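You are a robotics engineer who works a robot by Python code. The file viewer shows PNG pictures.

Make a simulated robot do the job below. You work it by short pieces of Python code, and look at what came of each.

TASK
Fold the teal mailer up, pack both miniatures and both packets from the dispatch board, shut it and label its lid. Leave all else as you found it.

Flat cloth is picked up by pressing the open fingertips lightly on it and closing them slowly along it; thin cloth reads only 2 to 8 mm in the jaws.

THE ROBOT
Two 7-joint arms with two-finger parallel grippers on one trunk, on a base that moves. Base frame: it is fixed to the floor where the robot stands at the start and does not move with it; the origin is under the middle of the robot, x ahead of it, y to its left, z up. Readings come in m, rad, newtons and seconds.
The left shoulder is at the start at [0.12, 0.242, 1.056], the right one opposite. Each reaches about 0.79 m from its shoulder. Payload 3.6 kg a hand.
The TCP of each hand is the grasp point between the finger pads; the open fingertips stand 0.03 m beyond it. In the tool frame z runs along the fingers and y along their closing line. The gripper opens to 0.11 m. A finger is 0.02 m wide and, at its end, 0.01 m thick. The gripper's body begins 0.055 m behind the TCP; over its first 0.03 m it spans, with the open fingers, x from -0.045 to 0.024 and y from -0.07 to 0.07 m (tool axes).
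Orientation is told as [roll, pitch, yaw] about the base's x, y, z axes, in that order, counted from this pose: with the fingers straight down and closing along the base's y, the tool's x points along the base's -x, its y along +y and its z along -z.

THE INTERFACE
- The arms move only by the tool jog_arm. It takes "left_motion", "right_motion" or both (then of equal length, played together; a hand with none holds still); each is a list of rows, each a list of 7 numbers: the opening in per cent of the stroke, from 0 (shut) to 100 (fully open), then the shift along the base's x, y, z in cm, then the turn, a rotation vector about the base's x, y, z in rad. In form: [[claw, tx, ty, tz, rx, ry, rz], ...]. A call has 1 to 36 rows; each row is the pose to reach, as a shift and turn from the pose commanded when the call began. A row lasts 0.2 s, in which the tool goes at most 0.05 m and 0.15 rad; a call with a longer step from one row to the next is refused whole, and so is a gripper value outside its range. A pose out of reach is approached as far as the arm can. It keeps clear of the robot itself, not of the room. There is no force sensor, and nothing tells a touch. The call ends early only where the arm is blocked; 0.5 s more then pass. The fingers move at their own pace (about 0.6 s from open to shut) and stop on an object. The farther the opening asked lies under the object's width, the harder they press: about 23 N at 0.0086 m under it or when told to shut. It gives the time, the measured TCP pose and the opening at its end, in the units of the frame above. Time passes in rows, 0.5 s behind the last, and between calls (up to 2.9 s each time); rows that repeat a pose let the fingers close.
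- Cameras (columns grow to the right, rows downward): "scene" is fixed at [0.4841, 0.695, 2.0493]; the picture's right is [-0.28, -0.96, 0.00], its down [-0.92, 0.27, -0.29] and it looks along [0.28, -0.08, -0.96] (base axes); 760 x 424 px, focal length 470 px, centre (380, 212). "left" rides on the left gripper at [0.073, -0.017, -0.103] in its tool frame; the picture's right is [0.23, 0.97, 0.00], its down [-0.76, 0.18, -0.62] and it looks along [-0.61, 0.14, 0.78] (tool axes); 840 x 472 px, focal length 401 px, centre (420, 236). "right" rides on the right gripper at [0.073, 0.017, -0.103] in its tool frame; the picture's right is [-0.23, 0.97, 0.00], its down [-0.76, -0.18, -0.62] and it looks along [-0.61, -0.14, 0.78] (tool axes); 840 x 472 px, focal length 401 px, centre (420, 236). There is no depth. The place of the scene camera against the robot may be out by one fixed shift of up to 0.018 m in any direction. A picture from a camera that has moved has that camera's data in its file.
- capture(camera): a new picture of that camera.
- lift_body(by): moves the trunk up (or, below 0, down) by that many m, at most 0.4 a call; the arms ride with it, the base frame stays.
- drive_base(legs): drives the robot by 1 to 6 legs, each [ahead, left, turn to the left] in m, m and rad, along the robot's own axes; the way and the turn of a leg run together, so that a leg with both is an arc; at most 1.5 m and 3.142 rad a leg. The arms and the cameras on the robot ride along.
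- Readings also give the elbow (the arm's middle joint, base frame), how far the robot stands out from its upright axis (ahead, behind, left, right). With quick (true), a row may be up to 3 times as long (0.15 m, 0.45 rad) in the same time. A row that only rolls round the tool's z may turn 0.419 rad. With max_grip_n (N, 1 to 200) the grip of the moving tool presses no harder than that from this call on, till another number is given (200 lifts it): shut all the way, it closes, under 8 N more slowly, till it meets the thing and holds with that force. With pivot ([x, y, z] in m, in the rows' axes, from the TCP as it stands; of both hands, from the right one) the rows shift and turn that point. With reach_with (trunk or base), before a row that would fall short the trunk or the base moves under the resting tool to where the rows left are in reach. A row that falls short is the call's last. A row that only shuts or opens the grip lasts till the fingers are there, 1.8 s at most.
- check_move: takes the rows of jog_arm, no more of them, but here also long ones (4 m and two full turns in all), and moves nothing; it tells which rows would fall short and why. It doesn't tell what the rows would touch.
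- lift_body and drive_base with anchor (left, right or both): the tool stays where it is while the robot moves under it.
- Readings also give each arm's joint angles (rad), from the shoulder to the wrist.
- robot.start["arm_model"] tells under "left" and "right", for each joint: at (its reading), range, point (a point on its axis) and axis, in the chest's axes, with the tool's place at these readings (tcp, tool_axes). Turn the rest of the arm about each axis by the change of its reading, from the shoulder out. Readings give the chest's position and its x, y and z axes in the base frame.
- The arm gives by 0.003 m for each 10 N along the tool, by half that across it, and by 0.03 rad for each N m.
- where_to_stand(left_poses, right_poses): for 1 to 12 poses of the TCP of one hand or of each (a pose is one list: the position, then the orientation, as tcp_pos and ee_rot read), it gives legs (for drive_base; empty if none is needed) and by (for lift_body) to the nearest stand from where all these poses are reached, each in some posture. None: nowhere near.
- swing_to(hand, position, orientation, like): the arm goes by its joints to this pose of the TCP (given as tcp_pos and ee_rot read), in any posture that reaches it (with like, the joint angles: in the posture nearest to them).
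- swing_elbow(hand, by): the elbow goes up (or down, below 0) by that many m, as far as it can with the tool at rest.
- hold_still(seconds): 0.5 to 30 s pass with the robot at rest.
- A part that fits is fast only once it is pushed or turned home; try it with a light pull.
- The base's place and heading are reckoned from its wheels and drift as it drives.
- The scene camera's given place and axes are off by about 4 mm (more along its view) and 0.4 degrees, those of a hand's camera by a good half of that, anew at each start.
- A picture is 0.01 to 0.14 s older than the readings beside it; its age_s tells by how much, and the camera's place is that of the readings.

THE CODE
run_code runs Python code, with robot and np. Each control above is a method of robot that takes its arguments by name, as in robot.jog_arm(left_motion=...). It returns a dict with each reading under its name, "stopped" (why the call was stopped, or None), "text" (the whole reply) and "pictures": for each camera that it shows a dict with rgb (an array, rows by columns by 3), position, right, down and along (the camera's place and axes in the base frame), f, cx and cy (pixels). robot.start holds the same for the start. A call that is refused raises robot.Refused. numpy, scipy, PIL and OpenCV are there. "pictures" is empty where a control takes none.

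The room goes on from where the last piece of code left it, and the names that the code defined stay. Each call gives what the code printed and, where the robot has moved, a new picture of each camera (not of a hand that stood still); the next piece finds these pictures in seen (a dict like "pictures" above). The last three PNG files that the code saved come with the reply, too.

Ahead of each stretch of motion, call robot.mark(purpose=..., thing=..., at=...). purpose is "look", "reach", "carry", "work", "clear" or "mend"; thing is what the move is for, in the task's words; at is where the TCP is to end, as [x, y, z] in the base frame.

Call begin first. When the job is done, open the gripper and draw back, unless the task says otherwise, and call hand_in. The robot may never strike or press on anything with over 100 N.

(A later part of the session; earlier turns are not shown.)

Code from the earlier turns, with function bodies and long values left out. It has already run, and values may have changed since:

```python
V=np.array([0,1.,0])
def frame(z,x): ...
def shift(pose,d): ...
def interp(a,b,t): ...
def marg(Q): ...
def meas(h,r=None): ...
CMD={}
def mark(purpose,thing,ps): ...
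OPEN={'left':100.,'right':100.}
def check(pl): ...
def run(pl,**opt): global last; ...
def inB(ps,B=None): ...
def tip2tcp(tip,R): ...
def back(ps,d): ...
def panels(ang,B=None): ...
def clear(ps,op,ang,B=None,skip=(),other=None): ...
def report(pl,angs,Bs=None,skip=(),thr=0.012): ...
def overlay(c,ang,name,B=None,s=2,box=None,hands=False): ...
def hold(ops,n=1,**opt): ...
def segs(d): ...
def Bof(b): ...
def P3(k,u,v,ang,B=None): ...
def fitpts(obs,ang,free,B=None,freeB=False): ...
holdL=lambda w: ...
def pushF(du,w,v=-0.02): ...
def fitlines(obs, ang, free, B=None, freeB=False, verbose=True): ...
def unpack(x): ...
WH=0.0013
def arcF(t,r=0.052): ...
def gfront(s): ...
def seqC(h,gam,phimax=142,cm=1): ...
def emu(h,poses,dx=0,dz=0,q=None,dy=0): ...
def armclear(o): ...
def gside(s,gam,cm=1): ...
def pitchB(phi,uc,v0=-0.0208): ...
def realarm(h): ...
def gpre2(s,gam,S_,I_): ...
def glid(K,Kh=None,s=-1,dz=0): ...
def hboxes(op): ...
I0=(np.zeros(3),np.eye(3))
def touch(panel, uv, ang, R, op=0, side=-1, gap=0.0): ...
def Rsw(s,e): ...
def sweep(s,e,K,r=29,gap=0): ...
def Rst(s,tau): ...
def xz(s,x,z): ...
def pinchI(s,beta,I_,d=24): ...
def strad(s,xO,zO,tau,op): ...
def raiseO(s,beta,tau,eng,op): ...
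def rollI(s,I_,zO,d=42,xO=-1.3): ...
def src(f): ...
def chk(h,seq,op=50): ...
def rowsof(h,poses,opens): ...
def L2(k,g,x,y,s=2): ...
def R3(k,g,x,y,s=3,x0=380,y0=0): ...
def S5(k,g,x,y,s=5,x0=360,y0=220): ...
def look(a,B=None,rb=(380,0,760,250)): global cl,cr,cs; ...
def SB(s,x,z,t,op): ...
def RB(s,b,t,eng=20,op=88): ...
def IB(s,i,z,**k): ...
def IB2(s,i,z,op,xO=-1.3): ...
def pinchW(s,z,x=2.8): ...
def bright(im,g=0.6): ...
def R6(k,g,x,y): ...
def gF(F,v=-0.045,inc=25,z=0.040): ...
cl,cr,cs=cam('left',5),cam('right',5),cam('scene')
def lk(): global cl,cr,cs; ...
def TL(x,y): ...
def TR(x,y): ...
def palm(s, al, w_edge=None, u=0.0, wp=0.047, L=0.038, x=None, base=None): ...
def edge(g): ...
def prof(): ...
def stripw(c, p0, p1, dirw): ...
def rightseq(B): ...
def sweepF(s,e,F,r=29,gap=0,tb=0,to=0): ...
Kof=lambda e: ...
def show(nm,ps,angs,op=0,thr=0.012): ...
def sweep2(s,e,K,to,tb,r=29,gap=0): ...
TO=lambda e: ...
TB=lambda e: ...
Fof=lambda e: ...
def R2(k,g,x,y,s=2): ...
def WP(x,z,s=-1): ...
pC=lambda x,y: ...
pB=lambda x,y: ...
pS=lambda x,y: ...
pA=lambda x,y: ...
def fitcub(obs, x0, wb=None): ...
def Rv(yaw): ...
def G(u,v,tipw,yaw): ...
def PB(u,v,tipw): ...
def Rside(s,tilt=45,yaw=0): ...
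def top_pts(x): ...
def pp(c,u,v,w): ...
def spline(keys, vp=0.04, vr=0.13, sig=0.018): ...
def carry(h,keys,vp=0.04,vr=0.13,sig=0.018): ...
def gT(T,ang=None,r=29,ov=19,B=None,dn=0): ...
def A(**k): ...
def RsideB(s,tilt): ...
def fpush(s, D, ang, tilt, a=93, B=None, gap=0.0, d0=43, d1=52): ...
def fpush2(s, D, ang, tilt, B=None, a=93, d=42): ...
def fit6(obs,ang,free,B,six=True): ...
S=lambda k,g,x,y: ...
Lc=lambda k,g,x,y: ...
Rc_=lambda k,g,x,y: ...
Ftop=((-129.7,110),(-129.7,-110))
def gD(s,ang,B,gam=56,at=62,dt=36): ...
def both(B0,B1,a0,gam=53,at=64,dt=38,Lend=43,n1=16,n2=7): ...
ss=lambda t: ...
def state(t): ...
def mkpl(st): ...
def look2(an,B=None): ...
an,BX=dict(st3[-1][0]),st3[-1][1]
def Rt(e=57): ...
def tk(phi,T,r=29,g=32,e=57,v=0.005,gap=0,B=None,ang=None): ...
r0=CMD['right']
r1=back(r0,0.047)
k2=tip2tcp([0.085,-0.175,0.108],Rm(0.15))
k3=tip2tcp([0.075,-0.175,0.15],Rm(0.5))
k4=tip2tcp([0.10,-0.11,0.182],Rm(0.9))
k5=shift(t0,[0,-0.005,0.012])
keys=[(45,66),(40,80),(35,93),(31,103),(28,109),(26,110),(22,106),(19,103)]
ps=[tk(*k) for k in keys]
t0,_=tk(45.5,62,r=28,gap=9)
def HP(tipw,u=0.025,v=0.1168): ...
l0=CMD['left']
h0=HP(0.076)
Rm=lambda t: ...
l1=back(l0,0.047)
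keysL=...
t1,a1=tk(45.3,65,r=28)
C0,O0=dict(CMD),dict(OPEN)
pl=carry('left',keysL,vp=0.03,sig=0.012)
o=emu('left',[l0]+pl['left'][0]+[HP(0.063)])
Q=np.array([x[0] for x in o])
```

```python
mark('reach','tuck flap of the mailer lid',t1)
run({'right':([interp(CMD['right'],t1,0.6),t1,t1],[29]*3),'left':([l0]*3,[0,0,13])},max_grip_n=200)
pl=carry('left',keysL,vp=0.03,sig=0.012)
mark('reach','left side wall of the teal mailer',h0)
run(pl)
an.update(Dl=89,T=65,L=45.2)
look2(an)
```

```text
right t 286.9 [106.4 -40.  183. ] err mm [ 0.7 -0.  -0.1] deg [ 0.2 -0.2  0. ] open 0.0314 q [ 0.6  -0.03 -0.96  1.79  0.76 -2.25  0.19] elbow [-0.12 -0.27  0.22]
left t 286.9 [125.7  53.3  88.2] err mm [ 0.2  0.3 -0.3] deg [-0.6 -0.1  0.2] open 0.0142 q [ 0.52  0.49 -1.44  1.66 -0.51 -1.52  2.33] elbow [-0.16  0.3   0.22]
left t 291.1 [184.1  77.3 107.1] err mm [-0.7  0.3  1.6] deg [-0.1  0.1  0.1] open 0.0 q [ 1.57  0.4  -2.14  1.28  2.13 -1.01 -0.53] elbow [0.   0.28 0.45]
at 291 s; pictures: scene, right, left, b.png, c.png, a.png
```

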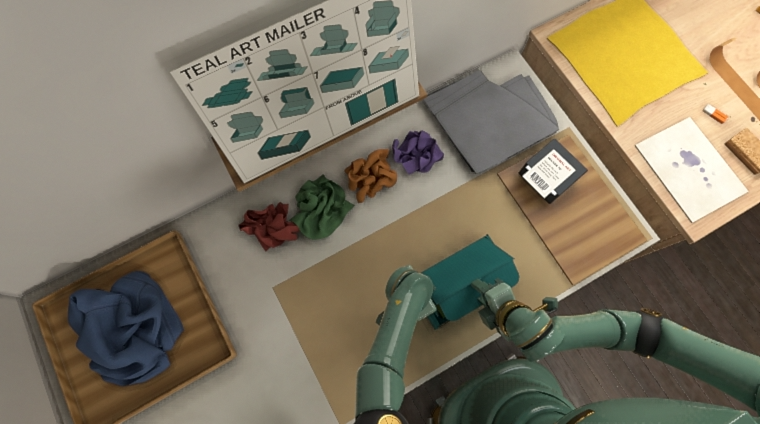

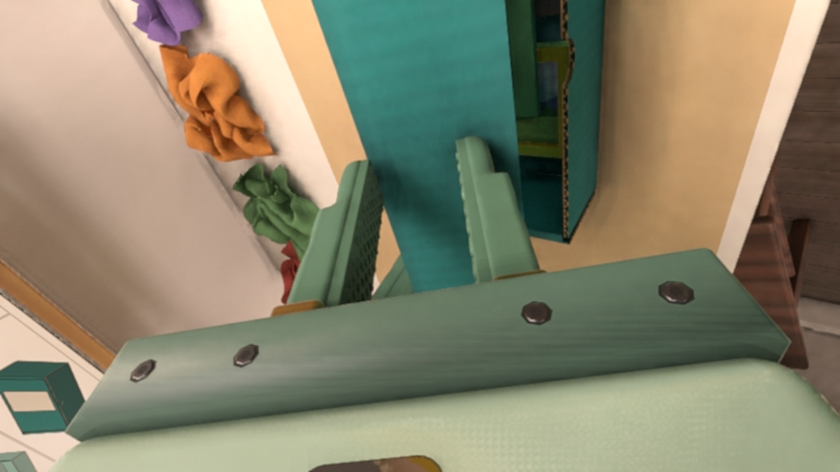

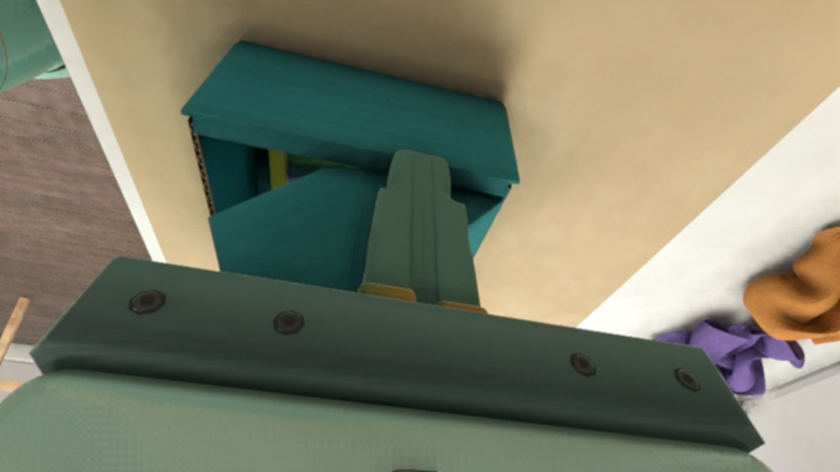

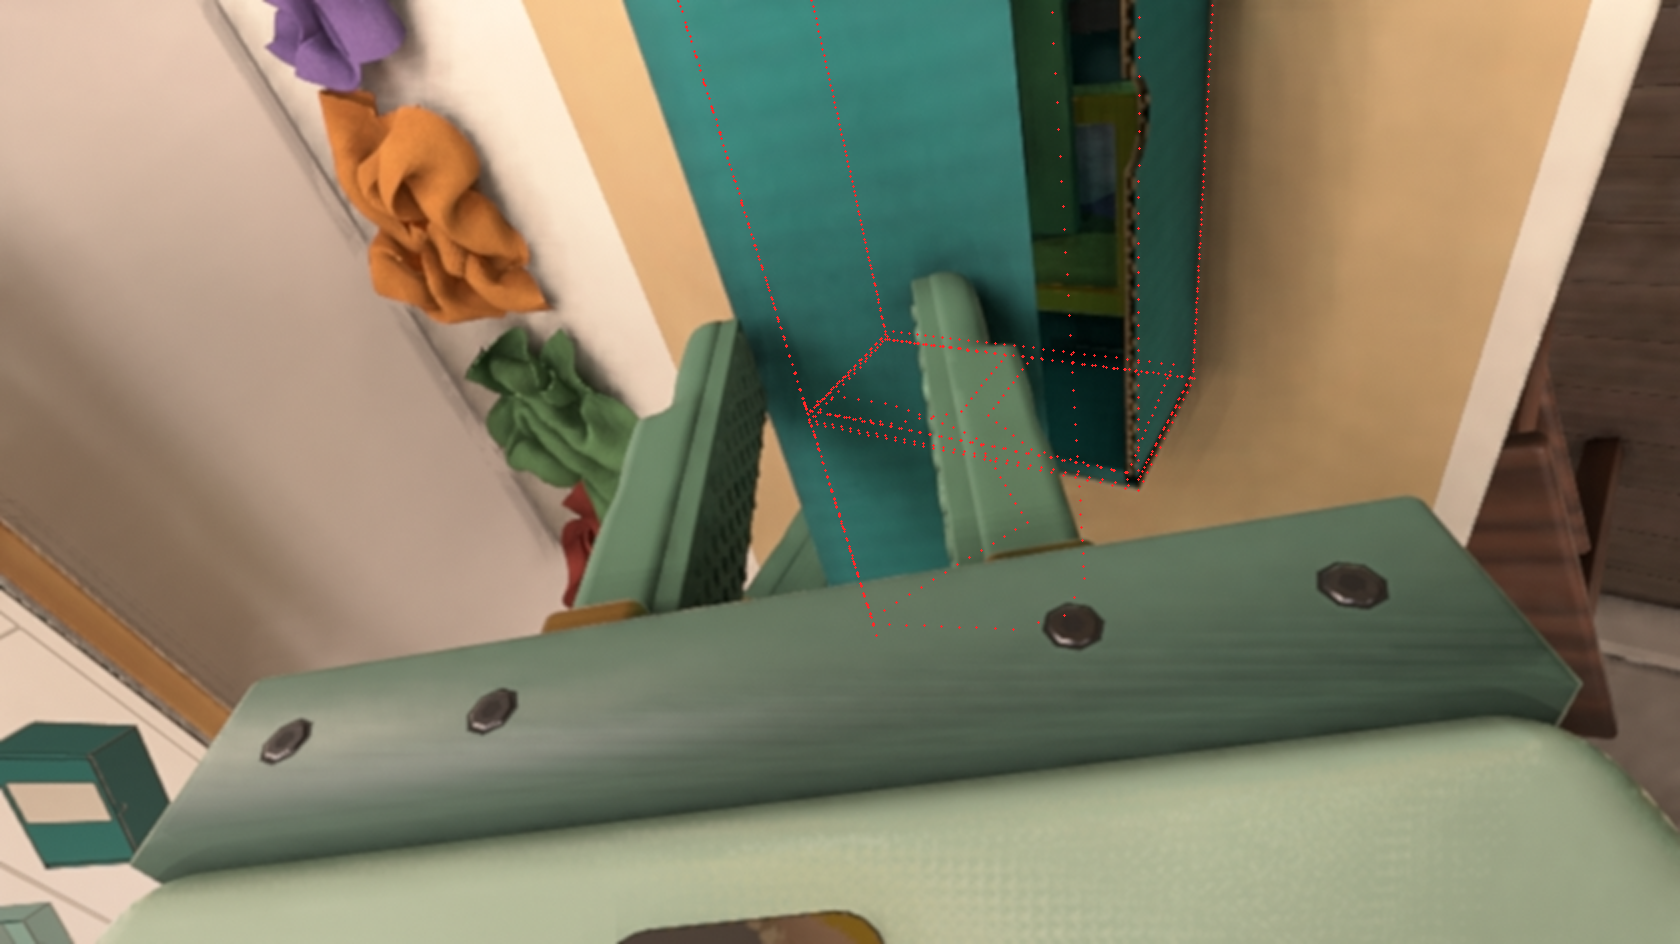

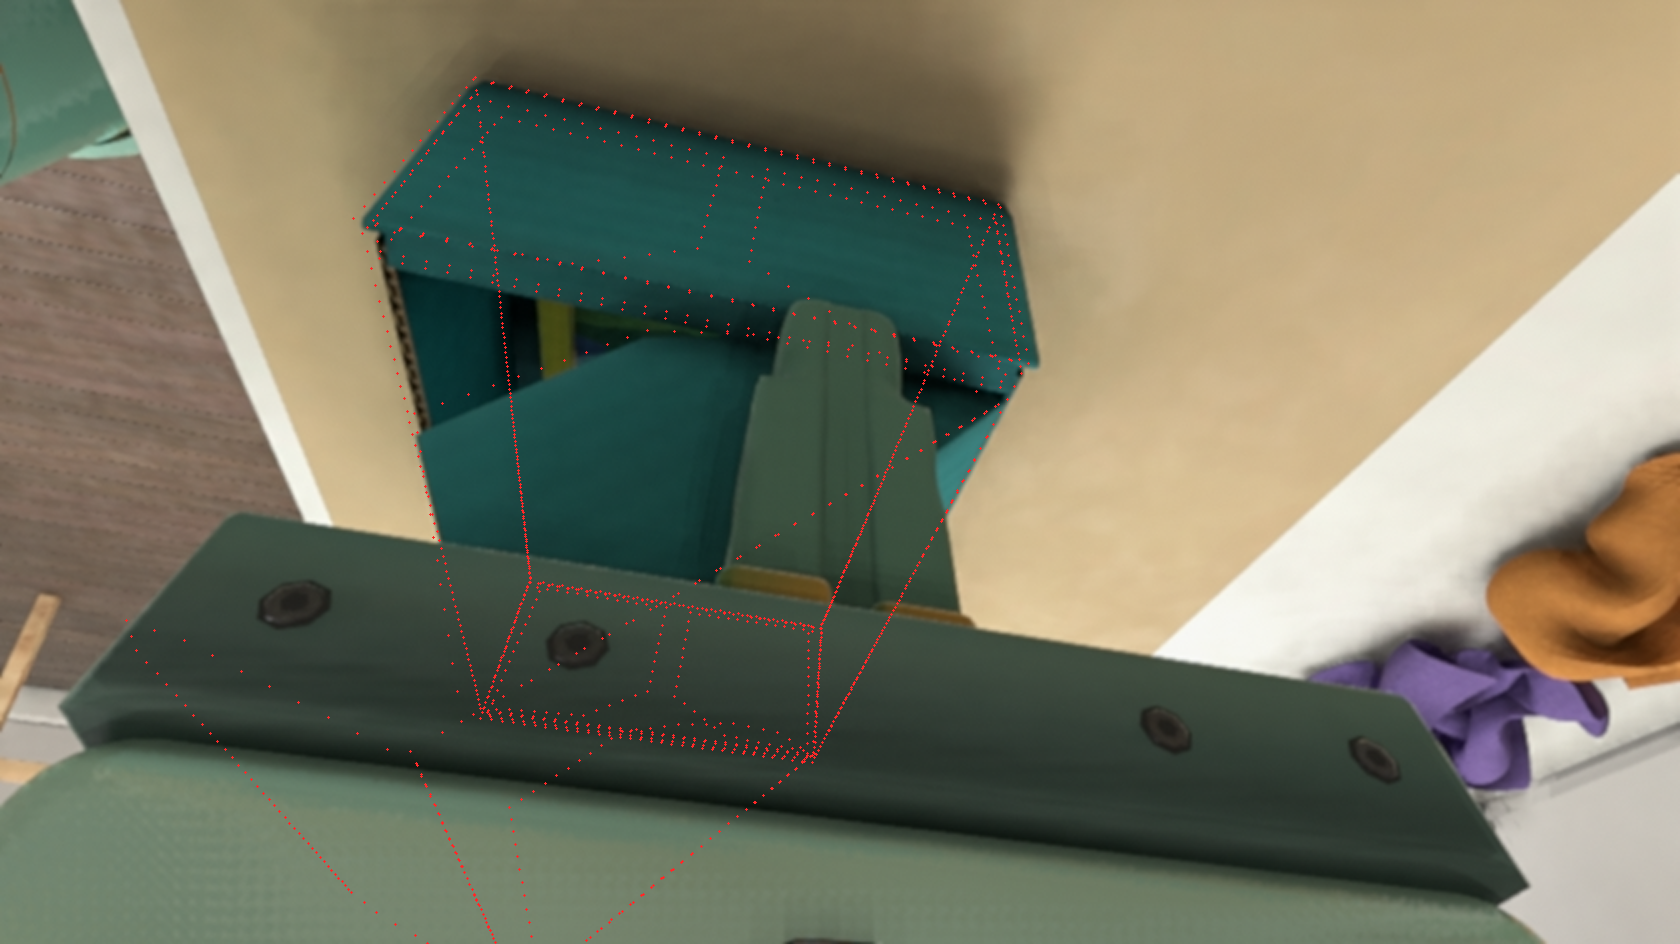

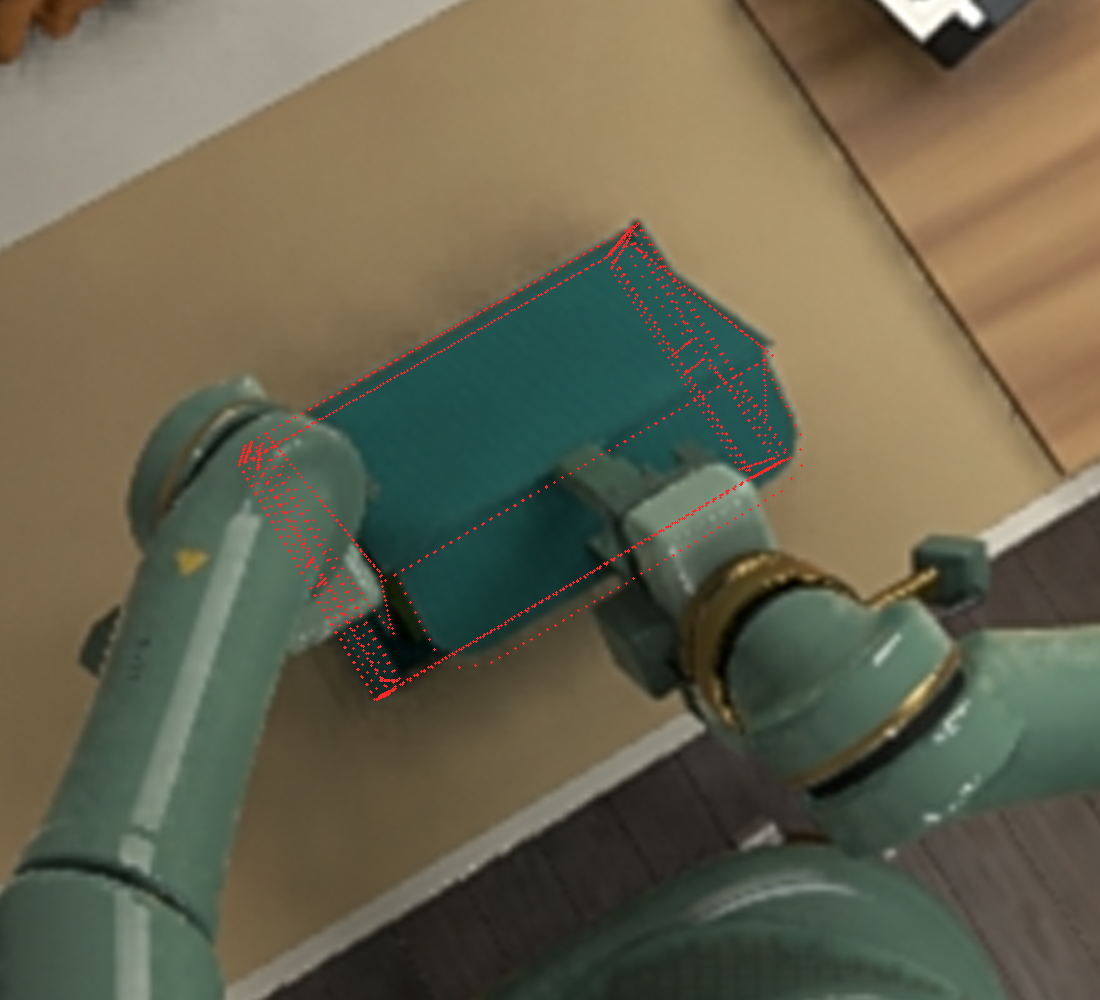

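```python
mark('work','left side wall of the teal mailer',HP(0.0628))
run({'left':([HP(0.070),HP(0.0655),HP(0.0628),HP(0.0628)],[0]*4)})
lk()
R2_=lambda k,g,x,y:(cr,k,g,x/2,y/2);L2_=lambda k,g,x,y:(cl,k,g,x/2,y/2)
Tt=((315.4,77),(315.4,-77));Tc=((259.2,97),(259.2,-97))
an2,_=fitlines([R2_('T',Tt,1011,5),R2_('T',Tt,1040,340),R2_('T',Tc,632,5),R2_('T',Tc,832,580)],an,['L','T'])
overlay(cr,an2,'a.png',s=2);overlay(cl,an2,'b.png',s=2)
```

```text
left t 292.0 [186.1  75.5  95. ] err mm [ 1.3 -1.5  2.7] deg [-0.1 -0.1  0.3] open 0.0 q [ 1.54  0.39 -2.14  1.26  2.11 -0.99 -0.55] elbow [0.   0.27 0.44]
{'L': 42.3, 'T': 73.2} [159.8 -45.    0. ] 0.0 [ 1.1  1.1 -1.7 -0.7]
at 292 s; pictures: scene, left, a.png, b.png
```

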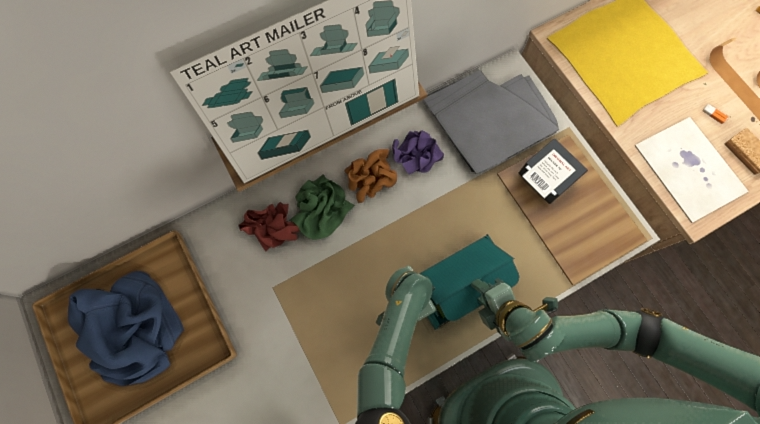

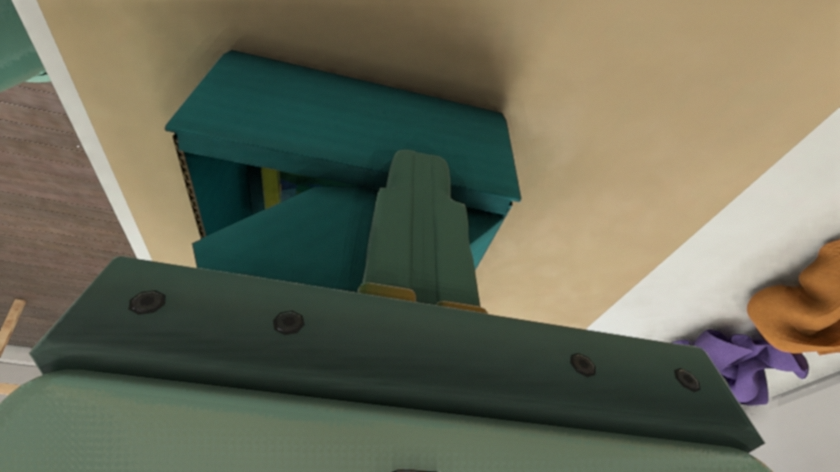

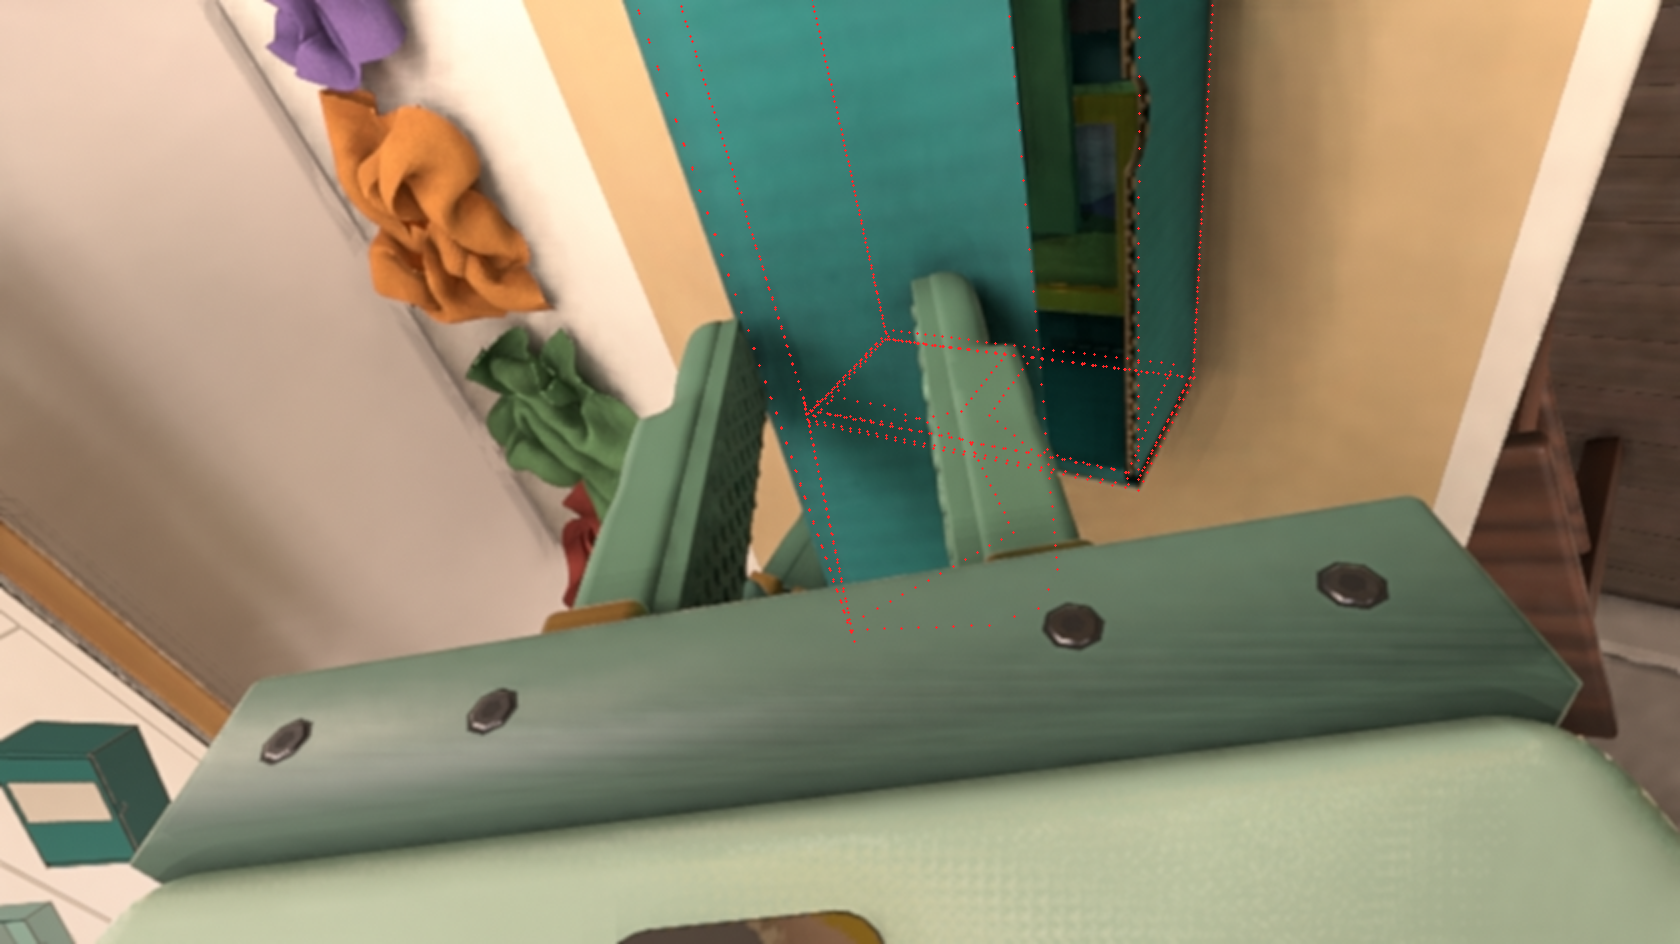

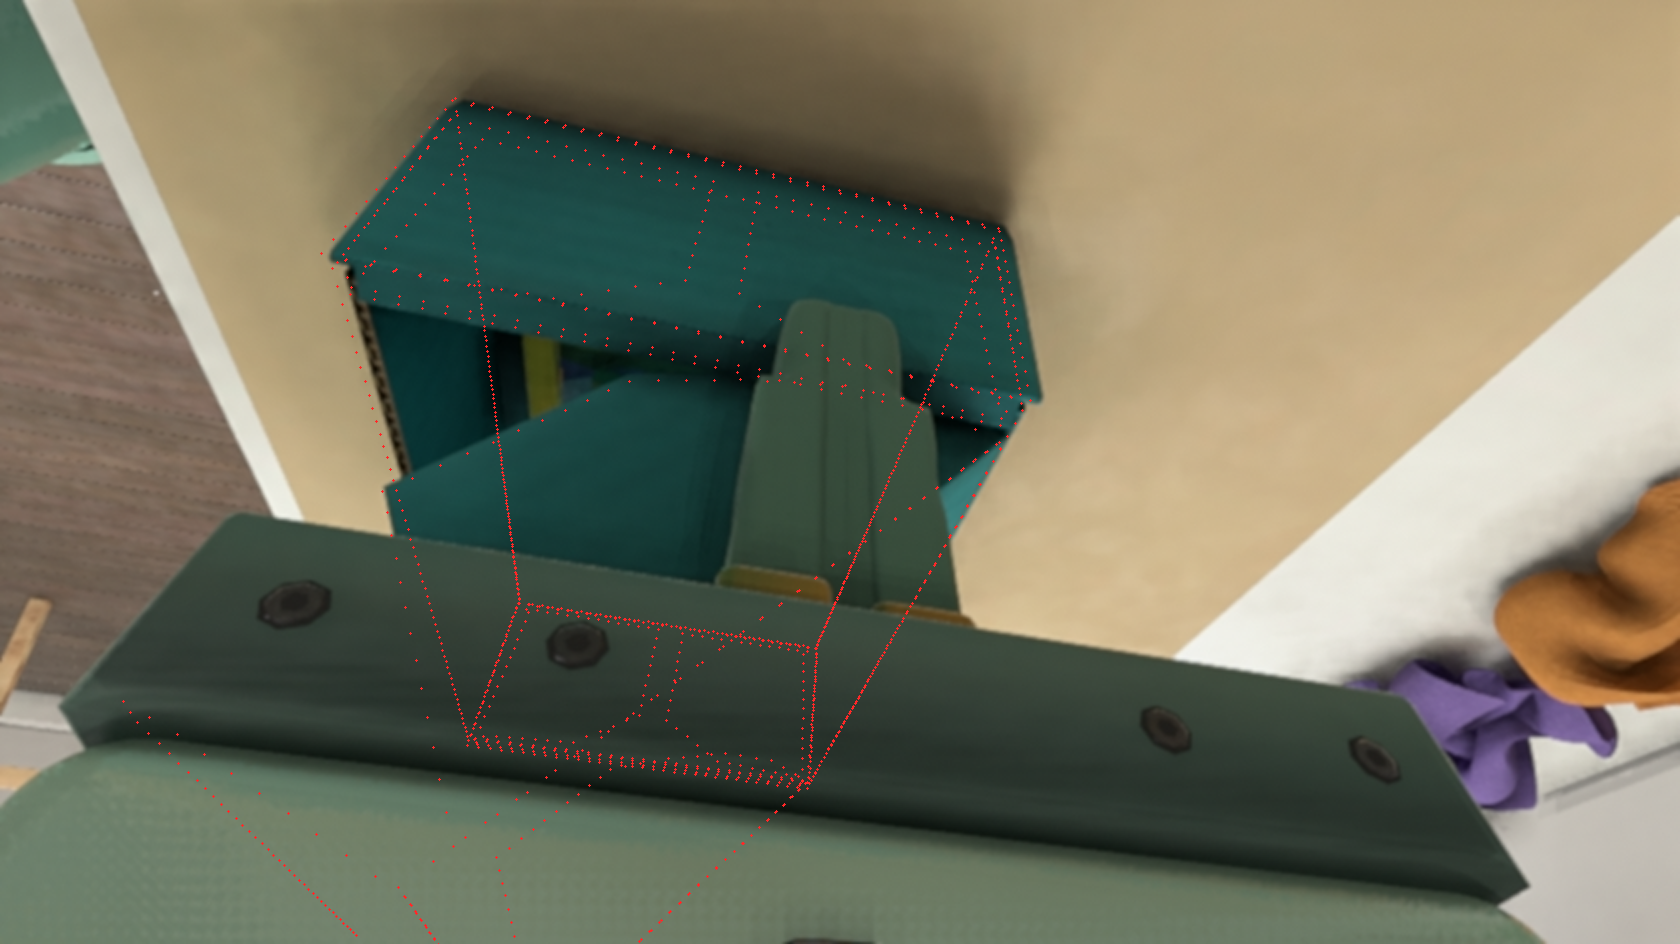

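```python
an.update(L=42.3,T=73)
keys=[(46.5,76.5),(44,82),(41,88),(38,93.5),(35,99),(32.5,103.5),(30.5,107),(29.5,108.5)]
ps=[tk(p,t,r=33,g=42) for p,t in keys]
print((CMD['right'][0]*1000).round(1),(tk(48.2,73.2,r=33,g=31.4)[0][0]*1000).round(1))
for (p,a),k in zip(ps,keys):
    c=clear(p,38.2,a);print(k,(p[0]*1000).round(),{k:(round(float(v[0])*1000,1),v[1]) for k,v in c.items() if v[0]<0.02})
mark('work','tuck flap of the mailer lid',ps[-1][0])
run({'right':([CMD['right']]+[p for p,a in ps],[38.2]*(len(ps)+1))})
an=dict(ps[-1][1])
look2(an)
```

```text
[105.7 -40.  183.1] [106.7 -40.  182.4]
(46.5, 76.5) [110. -40. 180.] {'L': (8.6, 'tip-'), 'T': (-0.1, 'tip+')}
(44, 82) [108. -40. 172.] {'L': (7.4, 'tip-'), 'T': (0.3, 'tip+')}
(41, 88) [107. -40. 163.] {'L': (6.3, 'tip-'), 'T': (0.6, 'tip+')}
(38, 93.5) [106. -40. 154.] {'L': (5.6, 'tip-'), 'T': (0.8, 'tip+')}
(35, 99) [106. -40. 146.] {'L': (5.1, 'tip-'), 'T': (1.0, 'tip+')}
(32.5, 103.5) [107. -40. 140.] {'L': (4.8, 'tip-'), 'T': (1.1, 'tip+')}
(30.5, 107) [108. -40. 135.] {'L': (5.0, 'tip-'), 'T': (1.2, 'tip+')}
(29.5, 108.5) [108. -40. 133.] {'L': (4.5, 'tip-'), 'T': (1.2, 'tip+')}
right t 294.4 [108.3 -38.7 132.2] err mm [ 0.3  1.3 -0.5] deg [ 0.  -0.2  0.1] open 0.0433 q [ 0.61  0.04 -1.07  1.69  0.67 -2.02  0.17] elbow [-0.12 -0.29  0.22]
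at 294 s; pictures: scene, right, b.png, c.png, a.png
```

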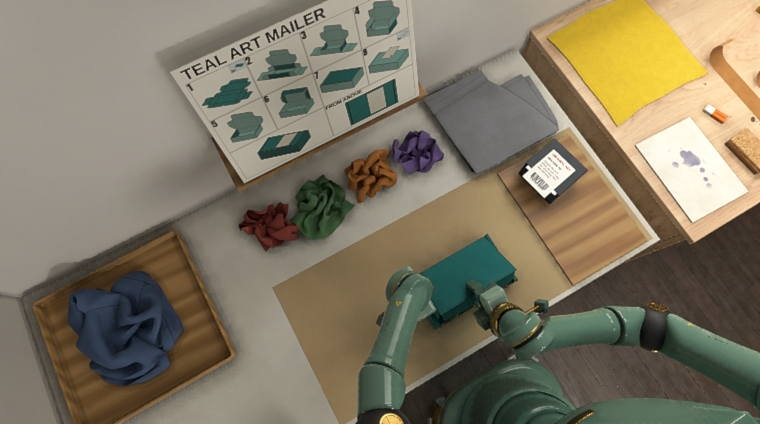

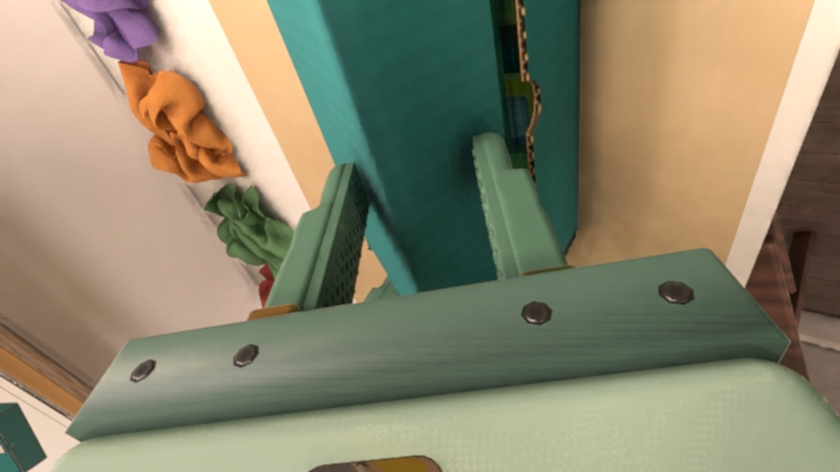

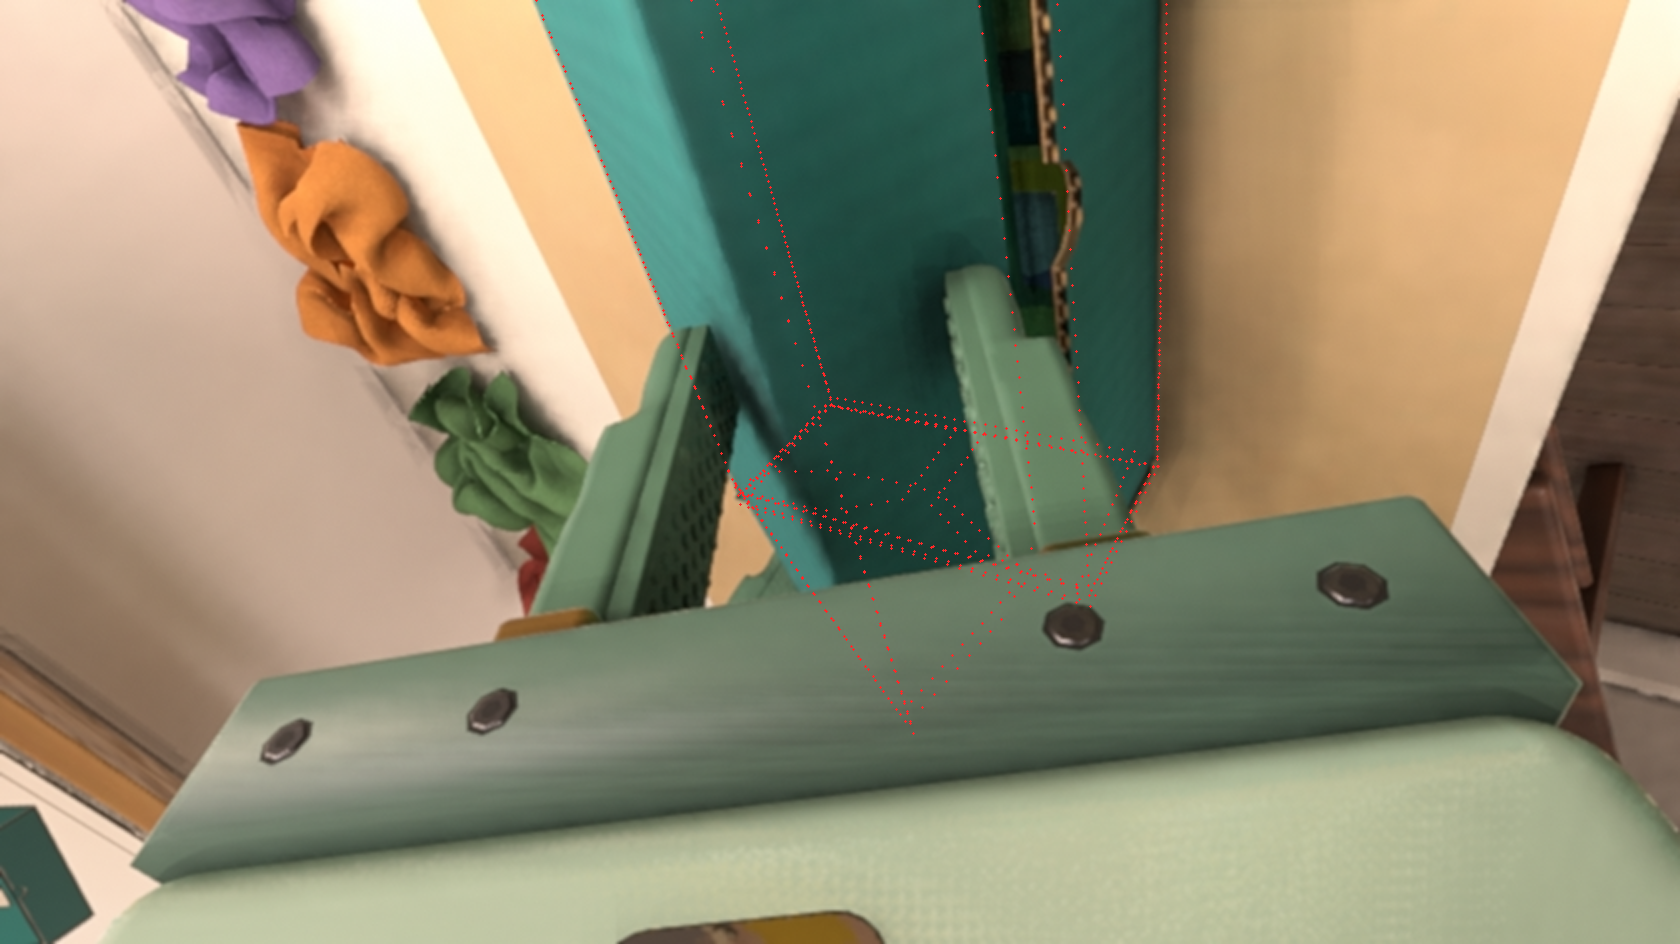

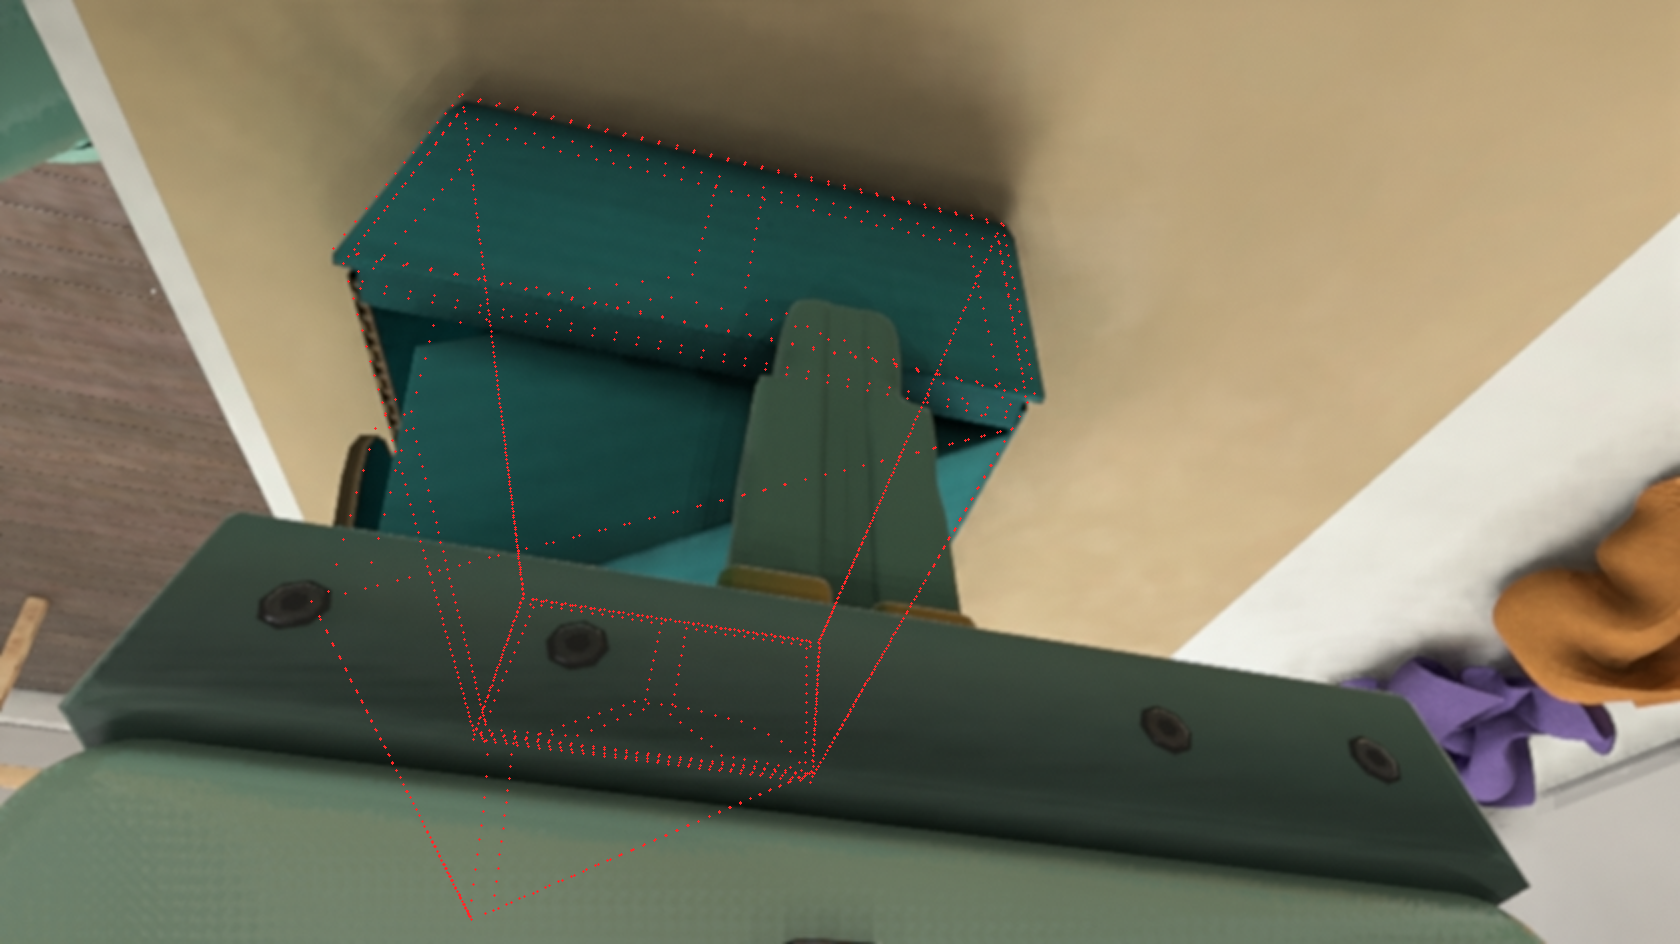

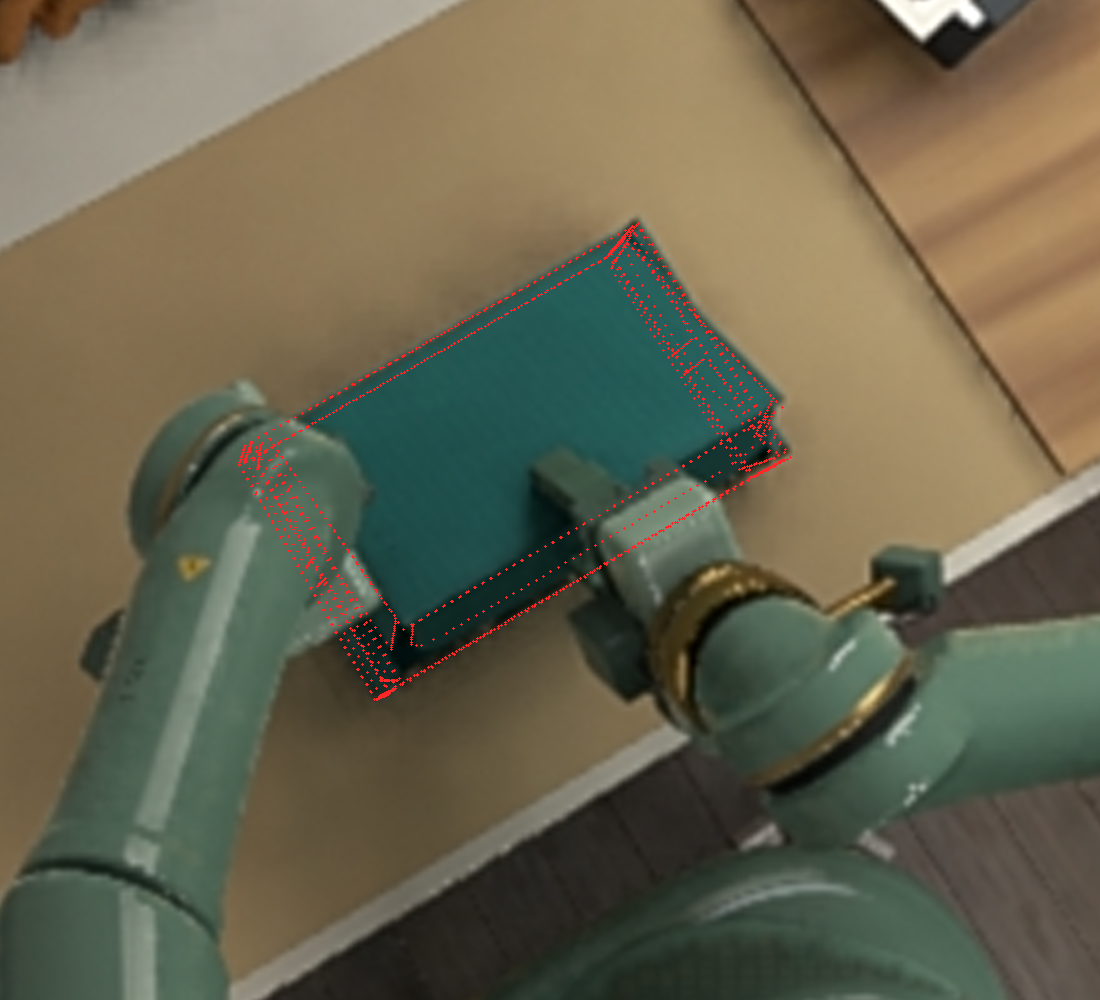

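```python
Fb=((-66.5,110),(-66.5,-110));Kt=((129.7,100),(129.7,-100))
ob=[R2_('T',Tt,981,5),R2_('T',Tt,1006,260),R2_('T',Tc,648,5),R2_('T',Tc,843,580),R2_('F',Ftop,1039,5),R2_('F',Ftop,1064,320),R2_('F',Fb,1164,5),R2_('F',Fb,1157,440),R2_('K',Kt,541,5),R2_('K',Kt,660,300),L2_('T',(297,97),352,468),L2_('Dl',(233.8,156),416,348),L2_('F',Ftop,366,310)]
an2,B2=fitlines(ob,an,['L','T','F','K'],freeB=False)
def tipinfo(a,B=None):
    T_=panels(a,B);p=T_['T'][0]+T_['T'][1]@[0.3154,0,WH];f=T_['F'][0]+T_['F'][1]@[-0.1297,0,WH];print('phi',round(180-a['K']-a['L'],1),'tip',(p*1000).round(1),'F top',(f*1000).round(1),'gap u',round((p[0]-f[0])*1000-2.4,1),'above',round((p[2]-f[2])*1000,1))
tipinfo(an2)
print({k:(round(float(v[0])*1000,1),v[1]) for k,v in clear(meas('right'),39.4,an2).items() if v[0]<0.03})
overlay(cr,an2,'a.png',s=2)
```

```text
{'L': 56.8, 'T': 105.9, 'F': 92.4, 'K': 90.8} [159.8 -45.    0. ] 0.0 [ 1.2  0.2  0.6  1.8 -1.7  0.3 -1.  -0.3 -0.3 -0.8 -1.3 -6.8 -0.  -1.6  1.5]
phi 32.4 tip [100.2 -45.   80. ] F top [ 95.9 -45.   64.4] gap u 1.9 above 15.5
{'F': (24.4, 'tip+'), 'L': (0.9, 'tip-'), 'T': (-2.3, 'tip+')}
at 294 s; pictures: a.png
```

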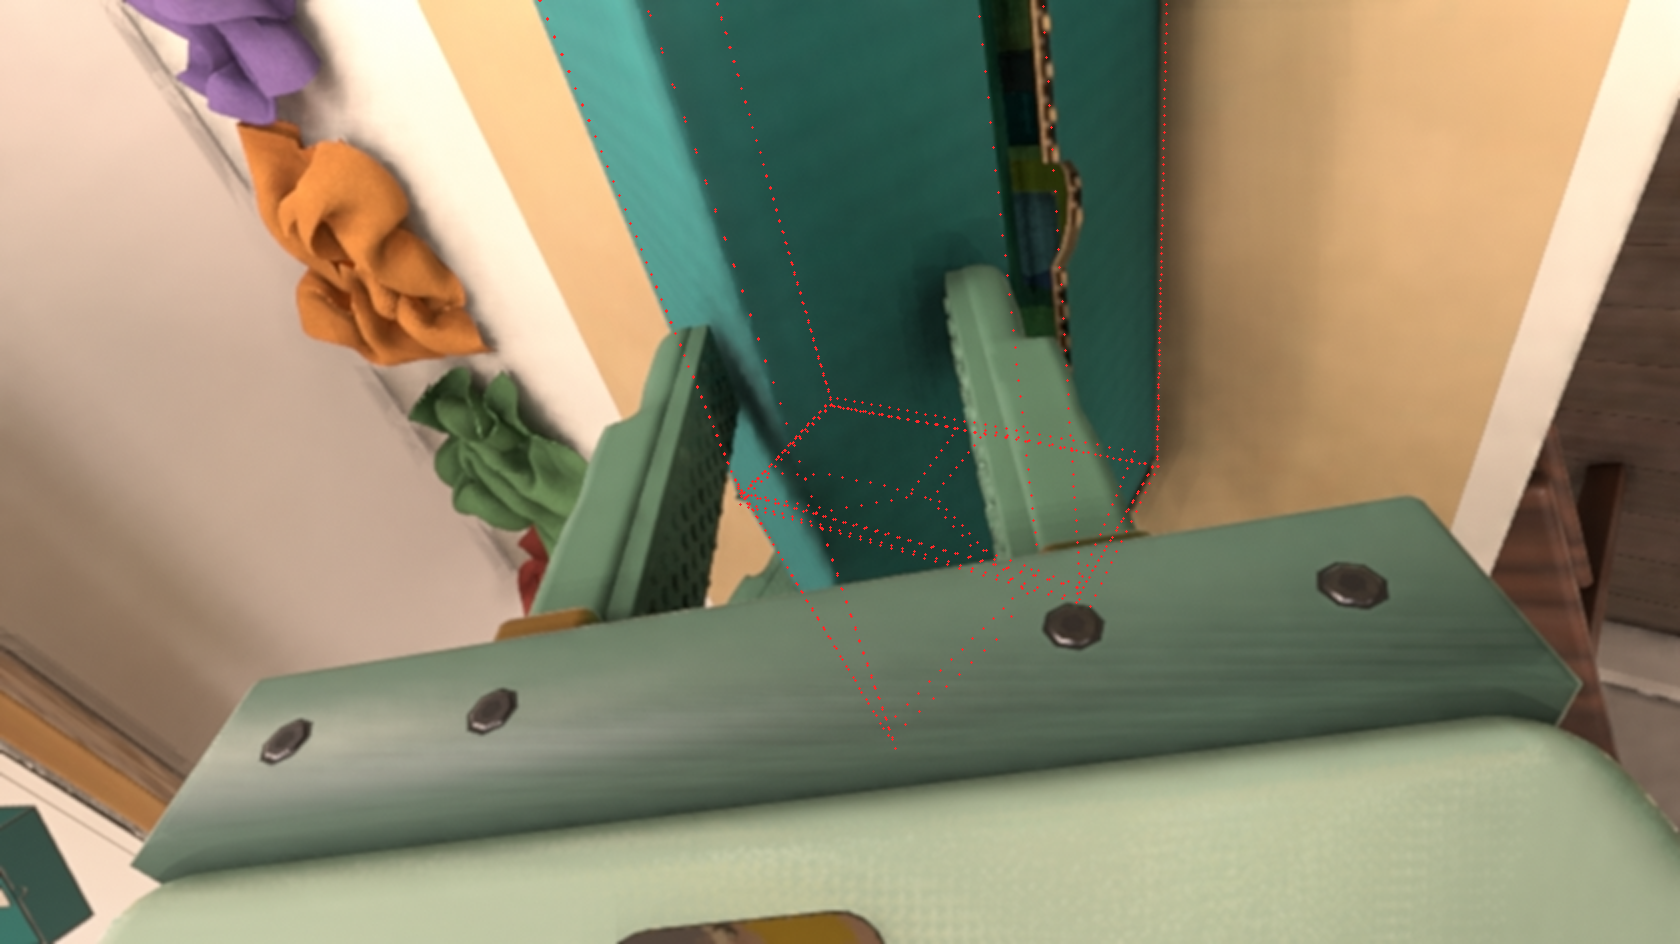

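```python
an=dict(an2);GAP=0.0433
def PE(E,e): R=Rt(e);return tip2tcp(np.array(E)-R[:,1]*GAP/2,R)
def Eof(p): return p[0]+p[1]@[0,GAP/2,0.03]
def pred(p,B=None):
    E=Eof(p);Rr=p[0]+p[1]@[0,-GAP/2,0.03];Pk=panels(an,B)['K'];H=Pk[0]+Pk[1]@[0.1297,0.005,WH]
    f,h=H[0]-Rr[0],Rr[2]-H[2];phi=np.arctan2(h,f)-np.arcsin(0.0012/np.hypot(f,h))
    C=H+0.1295*np.array([-np.cos(phi),0,np.sin(phi)]);d=E-C;r=np.hypot(d[0],d[2]);al=np.arctan2(-d[2],-d[0])+0.0012/r
    tip=C+0.0562*np.array([-np.cos(al),0,-np.sin(al)])
    return 'E %s phi %.1f T %.1f r %.1f tip u %.1f w %.1f crease u %.1f'%((E*1000).round(1)[[0,2]],np.degrees(phi),np.degrees(phi+al),r*1000,tip[0]*1000,tip[2]*1000,C[0]*1000)
E0=Eof(CMD['right']);print(pred(CMD['right']));print(pred(meas('right')))
seq=[PE(E0+np.array([du,0,dw])/1000,e) for du,dw,e in [(0.5,-3,58),(0.8,-8,60),(0.5,-13,62),(-0.5,-17,64),(-1.5,-18.5,65)]]
for p in seq: print(pred(p),{k:(round(float(v[0])*1000,1),v[1]) for k,v in clear(p,39.4,an,skip=('L','T','Dl','Dr')).items() if v[0]<0.03})
```

```text
E [106.1  95.7] phi 32.8 T 109.5 r 40.2 tip u 103.6 w 79.9 crease u 116.5
E [106.6  95.2] phi 32.7 T 110.3 r 40.5 tip u 104.4 w 79.6 crease u 116.5
E [106.6  92.7] phi 31.2 T 111.2 r 39.7 tip u 104.9 w 76.3 crease u 114.7 {'F': (22.1, 'tip+')}
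E [106.9  87.7] phi 28.3 T 113.4 r 38.3 tip u 106.6 w 69.8 crease u 111.4 {'F': (17.5, 'tip+')}
E [106.6  82.7] phi 24.8 T 114.7 r 36.1 tip u 107.8 w 62.6 crease u 107.9 {'F': (12.7, 'tip+')}
E [105.6  78.7] phi 21.5 T 114.7 r 33.3 tip u 108.1 w 55.9 crease u 105.0 {'F': (8.9, 'tip+')}
E [104.6  77.2] phi 20.1 T 113.7 r 31.7 tip u 107.4 w 52.8 crease u 103.8 {'F': (7.6, 'tip+')}
at 294 s; pictures: none, as the robot has not moved
```

```python
seq=[PE(E0+np.array([du,0,dw])/1000,e) for du,dw,e in [(0.3,-3,58),(0.4,-8,60),(-0.2,-13,62),(-1.5,-17,64),(-2.5,-18.5,65)]]
print(pred(seq[-1]))
mark('work','tuck flap of the mailer lid',seq[-1])
run({'right':(seq,[OPEN['right']]*5)})
an.update(L=180-20.3-an['K'],T=111)
look2(an)
```

```text
E [103.6  77.2] phi 19.8 T 112.0 r 31.2 tip u 105.8 w 52.3 crease u 103.6
right t 296.0 [110.3 -38.8 112.9] err mm [-0.2  1.2 -0.7] deg [ 0.1 -0.2  0.3] open 0.0439 q [ 0.62  0.   -1.02  1.59  0.79 -2.02  0.12] elbow [-0.11 -0.28  0.23]
at 296 s; pictures: scene, right, b.png, c.png, a.png
```

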